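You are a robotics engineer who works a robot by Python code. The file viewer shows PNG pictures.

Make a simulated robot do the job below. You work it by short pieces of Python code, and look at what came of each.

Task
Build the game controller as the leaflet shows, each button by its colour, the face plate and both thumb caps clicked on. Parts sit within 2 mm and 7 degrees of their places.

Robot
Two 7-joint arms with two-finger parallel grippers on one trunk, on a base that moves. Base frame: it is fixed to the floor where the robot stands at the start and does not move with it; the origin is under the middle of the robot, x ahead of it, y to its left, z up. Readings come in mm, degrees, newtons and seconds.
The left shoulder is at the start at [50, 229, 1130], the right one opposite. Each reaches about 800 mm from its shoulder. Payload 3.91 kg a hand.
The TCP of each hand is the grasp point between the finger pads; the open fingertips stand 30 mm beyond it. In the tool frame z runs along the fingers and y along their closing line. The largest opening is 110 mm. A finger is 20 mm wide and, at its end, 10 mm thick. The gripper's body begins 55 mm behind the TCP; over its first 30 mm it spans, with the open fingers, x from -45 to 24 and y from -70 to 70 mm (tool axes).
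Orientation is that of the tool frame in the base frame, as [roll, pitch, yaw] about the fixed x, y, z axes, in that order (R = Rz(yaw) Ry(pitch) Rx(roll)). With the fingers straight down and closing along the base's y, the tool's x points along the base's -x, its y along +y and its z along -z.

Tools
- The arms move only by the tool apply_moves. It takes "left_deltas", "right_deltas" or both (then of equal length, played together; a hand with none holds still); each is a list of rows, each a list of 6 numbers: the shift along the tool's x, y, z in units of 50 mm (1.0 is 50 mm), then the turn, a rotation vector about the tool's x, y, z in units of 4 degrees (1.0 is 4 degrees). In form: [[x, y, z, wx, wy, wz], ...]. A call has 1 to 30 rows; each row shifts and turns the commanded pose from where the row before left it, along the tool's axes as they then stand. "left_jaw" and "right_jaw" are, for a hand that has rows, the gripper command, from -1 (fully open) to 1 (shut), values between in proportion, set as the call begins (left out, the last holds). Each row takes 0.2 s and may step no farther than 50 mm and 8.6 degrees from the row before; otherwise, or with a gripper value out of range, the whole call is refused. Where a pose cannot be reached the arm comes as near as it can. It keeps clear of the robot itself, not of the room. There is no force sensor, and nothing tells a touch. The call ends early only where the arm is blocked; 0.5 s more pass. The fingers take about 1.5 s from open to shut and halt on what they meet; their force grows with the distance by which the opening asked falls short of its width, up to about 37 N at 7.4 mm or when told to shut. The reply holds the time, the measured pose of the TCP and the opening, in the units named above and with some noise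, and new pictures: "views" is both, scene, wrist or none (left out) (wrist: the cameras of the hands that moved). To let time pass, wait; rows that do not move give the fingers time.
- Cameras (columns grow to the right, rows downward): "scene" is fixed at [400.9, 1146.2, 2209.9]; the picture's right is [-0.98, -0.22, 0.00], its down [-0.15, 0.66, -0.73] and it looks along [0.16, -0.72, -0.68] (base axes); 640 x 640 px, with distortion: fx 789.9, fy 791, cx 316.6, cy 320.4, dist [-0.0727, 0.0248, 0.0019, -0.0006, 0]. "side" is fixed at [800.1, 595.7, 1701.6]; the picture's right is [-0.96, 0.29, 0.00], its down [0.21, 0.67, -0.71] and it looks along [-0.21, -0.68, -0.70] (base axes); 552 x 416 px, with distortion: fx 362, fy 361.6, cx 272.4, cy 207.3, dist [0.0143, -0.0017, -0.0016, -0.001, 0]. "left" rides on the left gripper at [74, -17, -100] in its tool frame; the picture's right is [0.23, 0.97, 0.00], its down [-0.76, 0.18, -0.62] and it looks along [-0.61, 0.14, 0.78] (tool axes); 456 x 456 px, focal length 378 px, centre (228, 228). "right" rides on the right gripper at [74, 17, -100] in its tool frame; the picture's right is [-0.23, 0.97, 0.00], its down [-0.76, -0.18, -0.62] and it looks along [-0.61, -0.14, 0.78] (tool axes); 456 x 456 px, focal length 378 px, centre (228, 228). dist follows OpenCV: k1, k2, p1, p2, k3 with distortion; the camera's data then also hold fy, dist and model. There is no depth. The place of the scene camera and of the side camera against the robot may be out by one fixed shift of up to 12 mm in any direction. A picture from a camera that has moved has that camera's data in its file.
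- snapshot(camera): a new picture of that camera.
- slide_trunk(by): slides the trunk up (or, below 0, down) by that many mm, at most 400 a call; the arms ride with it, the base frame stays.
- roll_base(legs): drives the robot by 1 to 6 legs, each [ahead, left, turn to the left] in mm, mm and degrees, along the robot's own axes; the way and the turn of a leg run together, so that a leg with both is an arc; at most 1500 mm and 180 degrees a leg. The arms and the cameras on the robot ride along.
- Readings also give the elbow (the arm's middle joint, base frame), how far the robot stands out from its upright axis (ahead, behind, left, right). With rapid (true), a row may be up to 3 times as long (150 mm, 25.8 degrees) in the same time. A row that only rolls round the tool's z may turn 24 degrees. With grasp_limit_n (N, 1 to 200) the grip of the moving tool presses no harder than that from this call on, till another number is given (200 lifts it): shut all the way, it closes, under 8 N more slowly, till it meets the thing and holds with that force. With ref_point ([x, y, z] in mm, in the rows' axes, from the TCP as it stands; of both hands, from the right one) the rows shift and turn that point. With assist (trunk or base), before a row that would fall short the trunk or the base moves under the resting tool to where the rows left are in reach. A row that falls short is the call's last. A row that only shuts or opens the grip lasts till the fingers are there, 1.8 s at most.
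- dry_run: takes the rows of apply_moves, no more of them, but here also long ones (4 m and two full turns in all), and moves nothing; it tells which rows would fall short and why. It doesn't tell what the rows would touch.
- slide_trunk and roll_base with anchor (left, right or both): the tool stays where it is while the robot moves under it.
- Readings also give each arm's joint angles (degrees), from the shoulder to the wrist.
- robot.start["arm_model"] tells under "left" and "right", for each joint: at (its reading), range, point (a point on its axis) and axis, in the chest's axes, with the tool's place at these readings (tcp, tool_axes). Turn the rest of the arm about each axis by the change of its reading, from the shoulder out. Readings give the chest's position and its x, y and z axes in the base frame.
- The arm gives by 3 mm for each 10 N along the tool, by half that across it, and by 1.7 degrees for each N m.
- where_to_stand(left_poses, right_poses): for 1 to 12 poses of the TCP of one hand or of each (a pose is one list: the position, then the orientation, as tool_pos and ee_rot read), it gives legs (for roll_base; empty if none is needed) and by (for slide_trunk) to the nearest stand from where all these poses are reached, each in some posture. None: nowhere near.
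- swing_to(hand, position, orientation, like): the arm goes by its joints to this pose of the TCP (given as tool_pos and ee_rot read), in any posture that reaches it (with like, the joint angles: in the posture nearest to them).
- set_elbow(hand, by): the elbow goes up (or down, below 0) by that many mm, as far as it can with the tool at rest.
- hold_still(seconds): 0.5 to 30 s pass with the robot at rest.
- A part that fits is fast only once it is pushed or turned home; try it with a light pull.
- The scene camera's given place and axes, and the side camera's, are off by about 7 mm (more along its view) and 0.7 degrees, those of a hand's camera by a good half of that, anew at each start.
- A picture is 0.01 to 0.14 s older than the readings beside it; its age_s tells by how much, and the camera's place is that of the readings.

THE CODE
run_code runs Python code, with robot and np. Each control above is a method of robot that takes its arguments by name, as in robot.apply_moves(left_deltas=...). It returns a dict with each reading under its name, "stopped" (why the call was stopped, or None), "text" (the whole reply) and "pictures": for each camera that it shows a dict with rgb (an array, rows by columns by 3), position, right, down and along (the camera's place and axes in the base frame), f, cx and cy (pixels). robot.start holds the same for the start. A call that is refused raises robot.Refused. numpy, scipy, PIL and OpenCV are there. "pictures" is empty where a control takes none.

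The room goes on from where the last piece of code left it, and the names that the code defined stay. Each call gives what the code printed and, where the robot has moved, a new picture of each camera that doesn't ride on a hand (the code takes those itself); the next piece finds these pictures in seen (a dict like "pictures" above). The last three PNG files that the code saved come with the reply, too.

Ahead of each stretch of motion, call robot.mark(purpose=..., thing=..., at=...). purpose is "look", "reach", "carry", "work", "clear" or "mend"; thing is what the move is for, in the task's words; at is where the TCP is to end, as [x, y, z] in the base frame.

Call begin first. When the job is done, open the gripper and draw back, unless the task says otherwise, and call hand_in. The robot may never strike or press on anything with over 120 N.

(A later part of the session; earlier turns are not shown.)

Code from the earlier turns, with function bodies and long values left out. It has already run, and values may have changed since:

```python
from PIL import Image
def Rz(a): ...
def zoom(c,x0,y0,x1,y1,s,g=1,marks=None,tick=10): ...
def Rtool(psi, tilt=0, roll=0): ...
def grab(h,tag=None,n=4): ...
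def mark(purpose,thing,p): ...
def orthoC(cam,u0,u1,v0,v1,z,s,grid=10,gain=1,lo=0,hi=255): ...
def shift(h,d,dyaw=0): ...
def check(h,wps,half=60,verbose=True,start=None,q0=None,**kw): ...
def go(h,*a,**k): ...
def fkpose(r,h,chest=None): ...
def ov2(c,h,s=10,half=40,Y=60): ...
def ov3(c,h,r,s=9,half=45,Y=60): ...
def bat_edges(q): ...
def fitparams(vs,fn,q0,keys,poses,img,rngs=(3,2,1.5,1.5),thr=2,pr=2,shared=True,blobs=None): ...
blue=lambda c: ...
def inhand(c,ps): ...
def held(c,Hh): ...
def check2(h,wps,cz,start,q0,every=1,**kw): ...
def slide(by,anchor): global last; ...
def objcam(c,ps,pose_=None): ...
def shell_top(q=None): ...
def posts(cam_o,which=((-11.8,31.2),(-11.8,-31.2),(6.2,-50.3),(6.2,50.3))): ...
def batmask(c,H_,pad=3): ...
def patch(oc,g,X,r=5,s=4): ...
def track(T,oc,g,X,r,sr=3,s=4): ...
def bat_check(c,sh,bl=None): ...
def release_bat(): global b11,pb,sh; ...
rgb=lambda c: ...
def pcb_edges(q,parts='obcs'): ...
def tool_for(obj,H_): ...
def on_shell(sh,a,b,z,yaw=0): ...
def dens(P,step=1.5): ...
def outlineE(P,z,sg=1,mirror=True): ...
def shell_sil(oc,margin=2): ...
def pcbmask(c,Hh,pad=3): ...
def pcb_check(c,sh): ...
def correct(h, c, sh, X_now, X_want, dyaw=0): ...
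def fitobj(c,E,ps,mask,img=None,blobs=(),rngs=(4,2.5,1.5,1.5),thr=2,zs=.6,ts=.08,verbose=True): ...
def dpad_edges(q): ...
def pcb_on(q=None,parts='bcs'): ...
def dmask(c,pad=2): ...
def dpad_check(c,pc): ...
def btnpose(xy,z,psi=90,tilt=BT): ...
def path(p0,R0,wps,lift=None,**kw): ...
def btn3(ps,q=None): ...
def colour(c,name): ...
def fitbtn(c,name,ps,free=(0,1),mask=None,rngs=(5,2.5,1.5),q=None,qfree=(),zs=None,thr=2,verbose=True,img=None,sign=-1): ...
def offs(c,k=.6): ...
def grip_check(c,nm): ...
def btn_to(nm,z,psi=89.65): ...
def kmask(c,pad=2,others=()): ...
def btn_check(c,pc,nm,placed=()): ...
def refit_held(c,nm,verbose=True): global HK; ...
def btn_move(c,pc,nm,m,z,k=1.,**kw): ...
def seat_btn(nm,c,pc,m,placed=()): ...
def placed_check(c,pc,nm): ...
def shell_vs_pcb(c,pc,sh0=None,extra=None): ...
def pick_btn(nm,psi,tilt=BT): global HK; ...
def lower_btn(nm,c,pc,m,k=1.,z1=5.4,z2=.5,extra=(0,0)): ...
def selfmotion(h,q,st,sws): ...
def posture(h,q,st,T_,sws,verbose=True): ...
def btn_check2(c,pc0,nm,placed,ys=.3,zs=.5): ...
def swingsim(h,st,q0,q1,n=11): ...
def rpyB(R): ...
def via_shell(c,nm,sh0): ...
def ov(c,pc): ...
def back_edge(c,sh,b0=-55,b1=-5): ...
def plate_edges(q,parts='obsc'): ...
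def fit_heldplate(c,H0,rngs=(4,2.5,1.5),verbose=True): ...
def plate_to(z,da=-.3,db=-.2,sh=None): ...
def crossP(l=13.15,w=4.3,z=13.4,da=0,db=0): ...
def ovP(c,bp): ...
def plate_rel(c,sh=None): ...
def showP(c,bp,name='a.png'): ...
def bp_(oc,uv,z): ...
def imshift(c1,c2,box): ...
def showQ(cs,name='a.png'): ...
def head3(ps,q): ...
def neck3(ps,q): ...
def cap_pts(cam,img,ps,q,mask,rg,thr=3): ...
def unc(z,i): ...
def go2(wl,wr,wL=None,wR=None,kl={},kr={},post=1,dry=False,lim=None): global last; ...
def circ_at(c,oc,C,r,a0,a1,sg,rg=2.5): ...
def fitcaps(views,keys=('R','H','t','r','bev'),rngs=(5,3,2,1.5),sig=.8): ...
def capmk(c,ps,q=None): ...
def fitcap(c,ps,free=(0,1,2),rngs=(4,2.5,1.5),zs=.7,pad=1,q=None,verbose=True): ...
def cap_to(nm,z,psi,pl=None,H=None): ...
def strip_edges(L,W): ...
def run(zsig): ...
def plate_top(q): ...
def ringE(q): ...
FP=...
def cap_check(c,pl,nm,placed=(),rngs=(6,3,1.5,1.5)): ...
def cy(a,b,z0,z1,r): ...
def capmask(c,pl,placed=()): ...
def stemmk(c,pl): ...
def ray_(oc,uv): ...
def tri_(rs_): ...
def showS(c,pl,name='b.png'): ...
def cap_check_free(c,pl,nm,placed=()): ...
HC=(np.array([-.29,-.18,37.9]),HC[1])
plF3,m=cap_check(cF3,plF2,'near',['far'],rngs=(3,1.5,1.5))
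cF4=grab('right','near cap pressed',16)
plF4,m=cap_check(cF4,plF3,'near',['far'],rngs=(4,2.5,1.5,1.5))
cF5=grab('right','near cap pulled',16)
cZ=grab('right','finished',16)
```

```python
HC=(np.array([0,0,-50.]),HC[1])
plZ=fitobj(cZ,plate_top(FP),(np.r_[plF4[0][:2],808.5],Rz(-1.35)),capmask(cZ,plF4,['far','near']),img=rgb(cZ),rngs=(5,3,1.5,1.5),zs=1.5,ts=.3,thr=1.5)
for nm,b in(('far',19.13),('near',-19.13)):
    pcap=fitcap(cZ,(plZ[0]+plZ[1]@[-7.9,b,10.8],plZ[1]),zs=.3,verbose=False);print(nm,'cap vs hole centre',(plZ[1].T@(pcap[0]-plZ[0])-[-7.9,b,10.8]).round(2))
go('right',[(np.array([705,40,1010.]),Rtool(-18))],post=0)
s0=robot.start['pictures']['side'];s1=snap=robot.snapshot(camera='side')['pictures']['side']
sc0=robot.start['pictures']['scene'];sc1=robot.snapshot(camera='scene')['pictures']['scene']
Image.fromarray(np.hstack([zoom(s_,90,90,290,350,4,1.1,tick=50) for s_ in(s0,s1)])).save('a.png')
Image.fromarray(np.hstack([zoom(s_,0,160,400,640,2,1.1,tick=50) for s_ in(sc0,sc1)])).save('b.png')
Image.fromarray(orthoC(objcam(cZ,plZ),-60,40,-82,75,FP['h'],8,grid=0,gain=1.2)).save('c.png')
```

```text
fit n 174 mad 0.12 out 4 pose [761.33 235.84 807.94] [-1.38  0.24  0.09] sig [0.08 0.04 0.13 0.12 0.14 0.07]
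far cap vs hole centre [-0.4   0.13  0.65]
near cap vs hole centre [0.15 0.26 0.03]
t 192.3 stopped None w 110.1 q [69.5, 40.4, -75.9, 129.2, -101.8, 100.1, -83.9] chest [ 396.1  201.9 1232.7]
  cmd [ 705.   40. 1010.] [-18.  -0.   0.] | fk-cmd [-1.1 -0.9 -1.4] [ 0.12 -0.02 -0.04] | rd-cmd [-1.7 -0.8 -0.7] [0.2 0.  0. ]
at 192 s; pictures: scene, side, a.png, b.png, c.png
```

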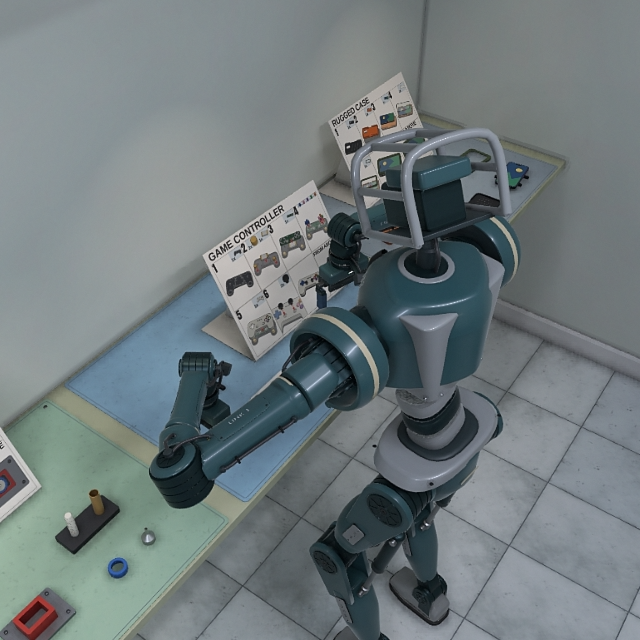

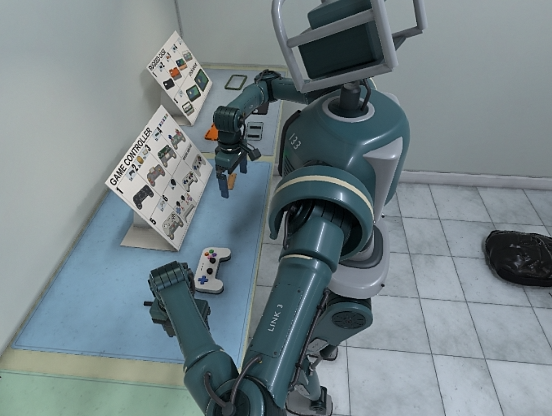

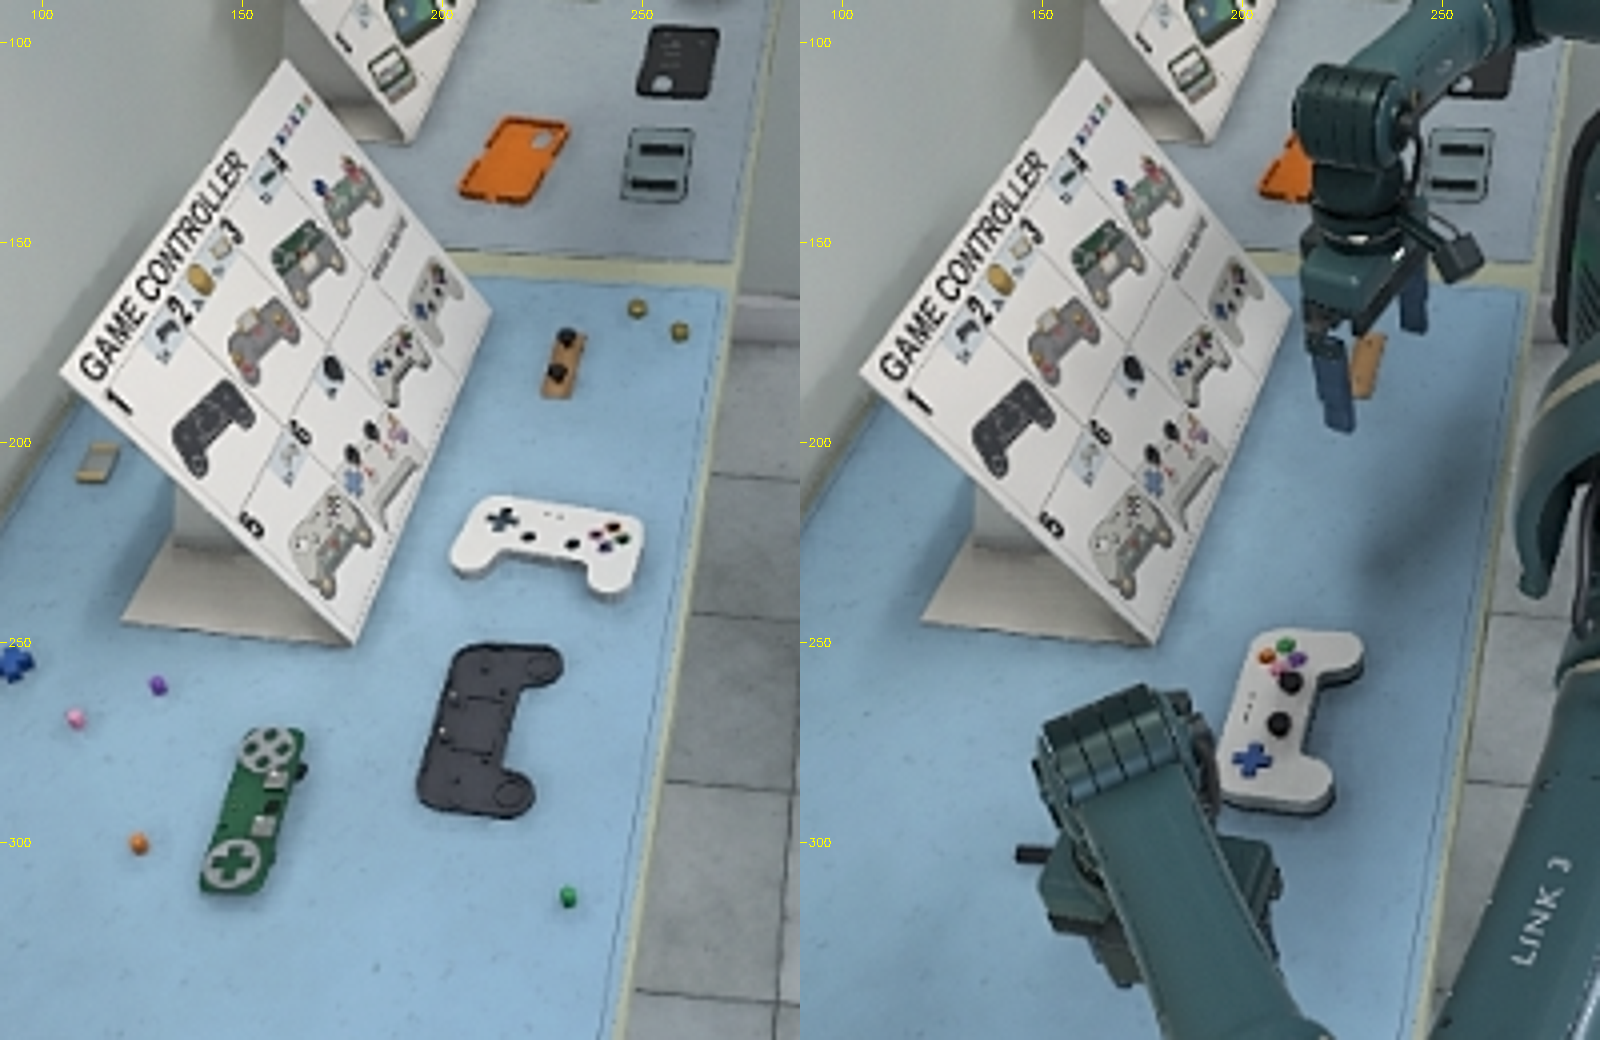

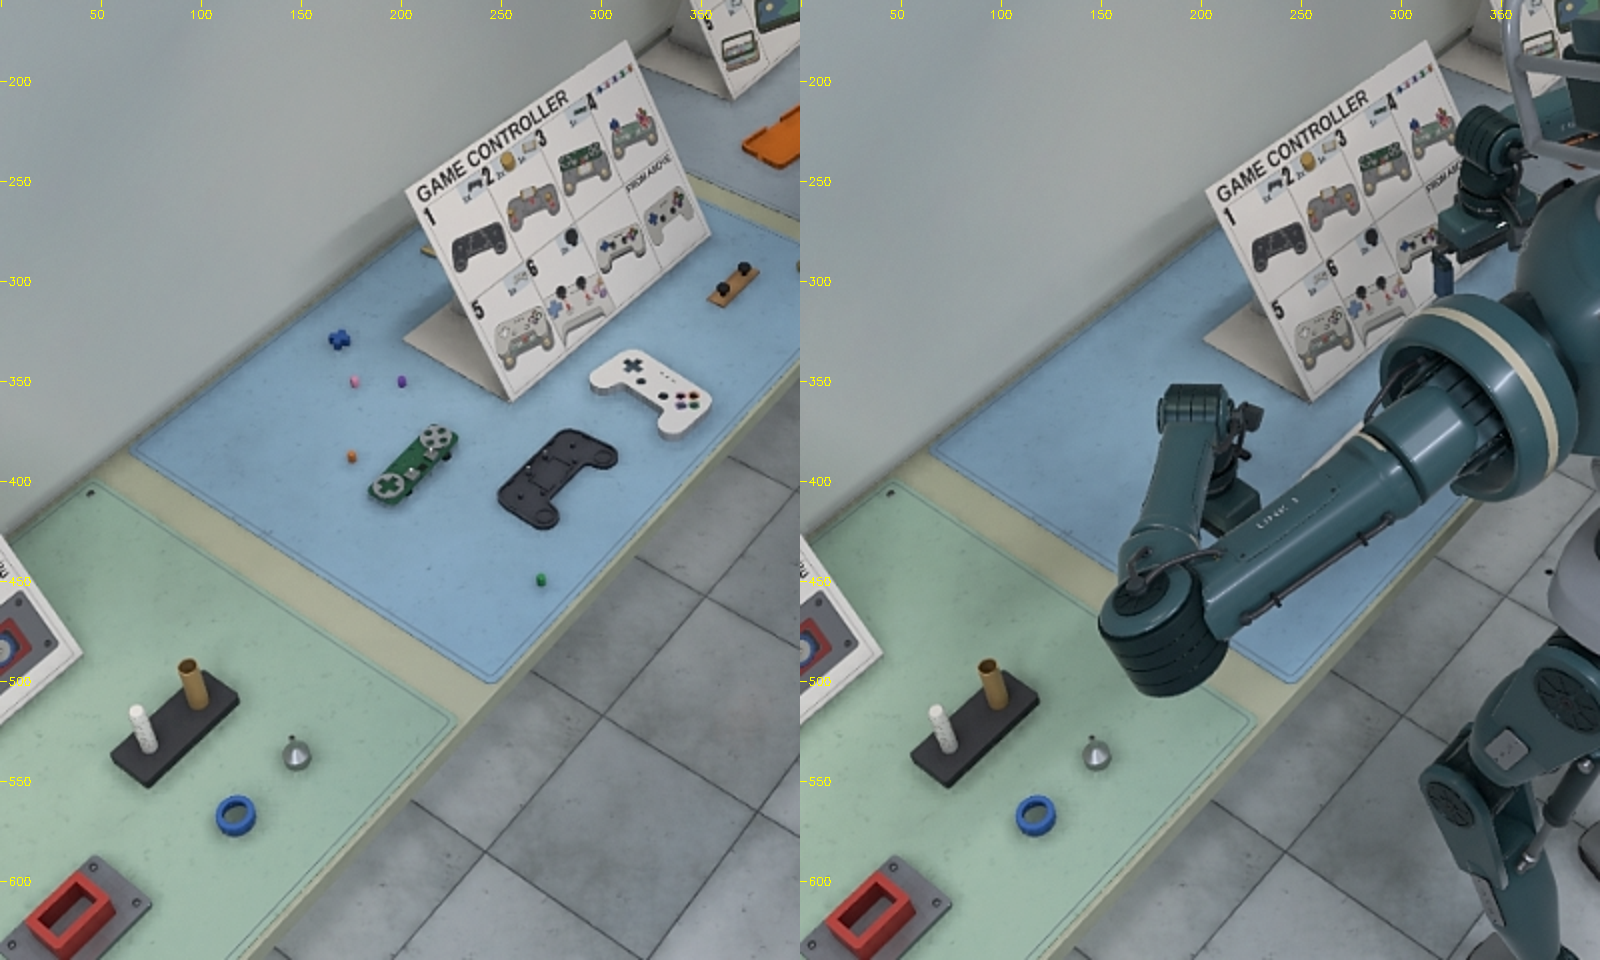

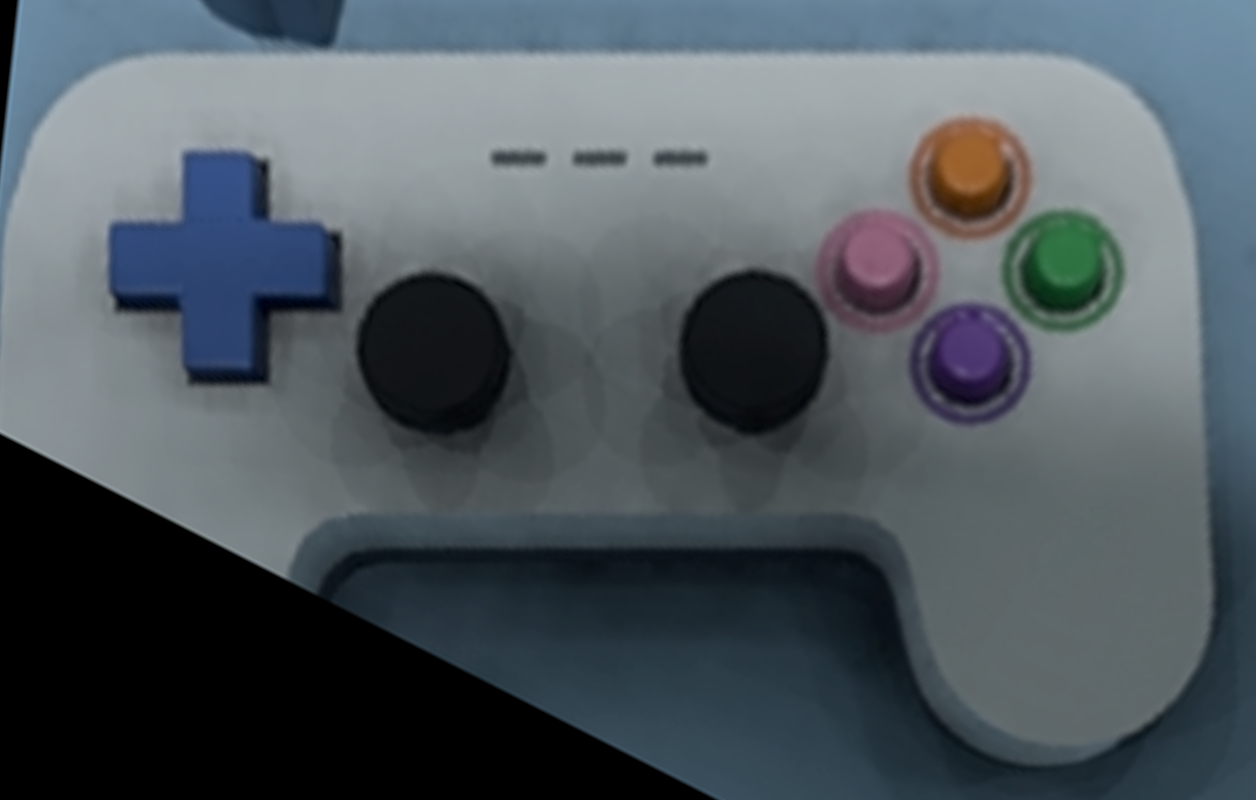

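Request:
hand_in()

```text
Handed in.
```

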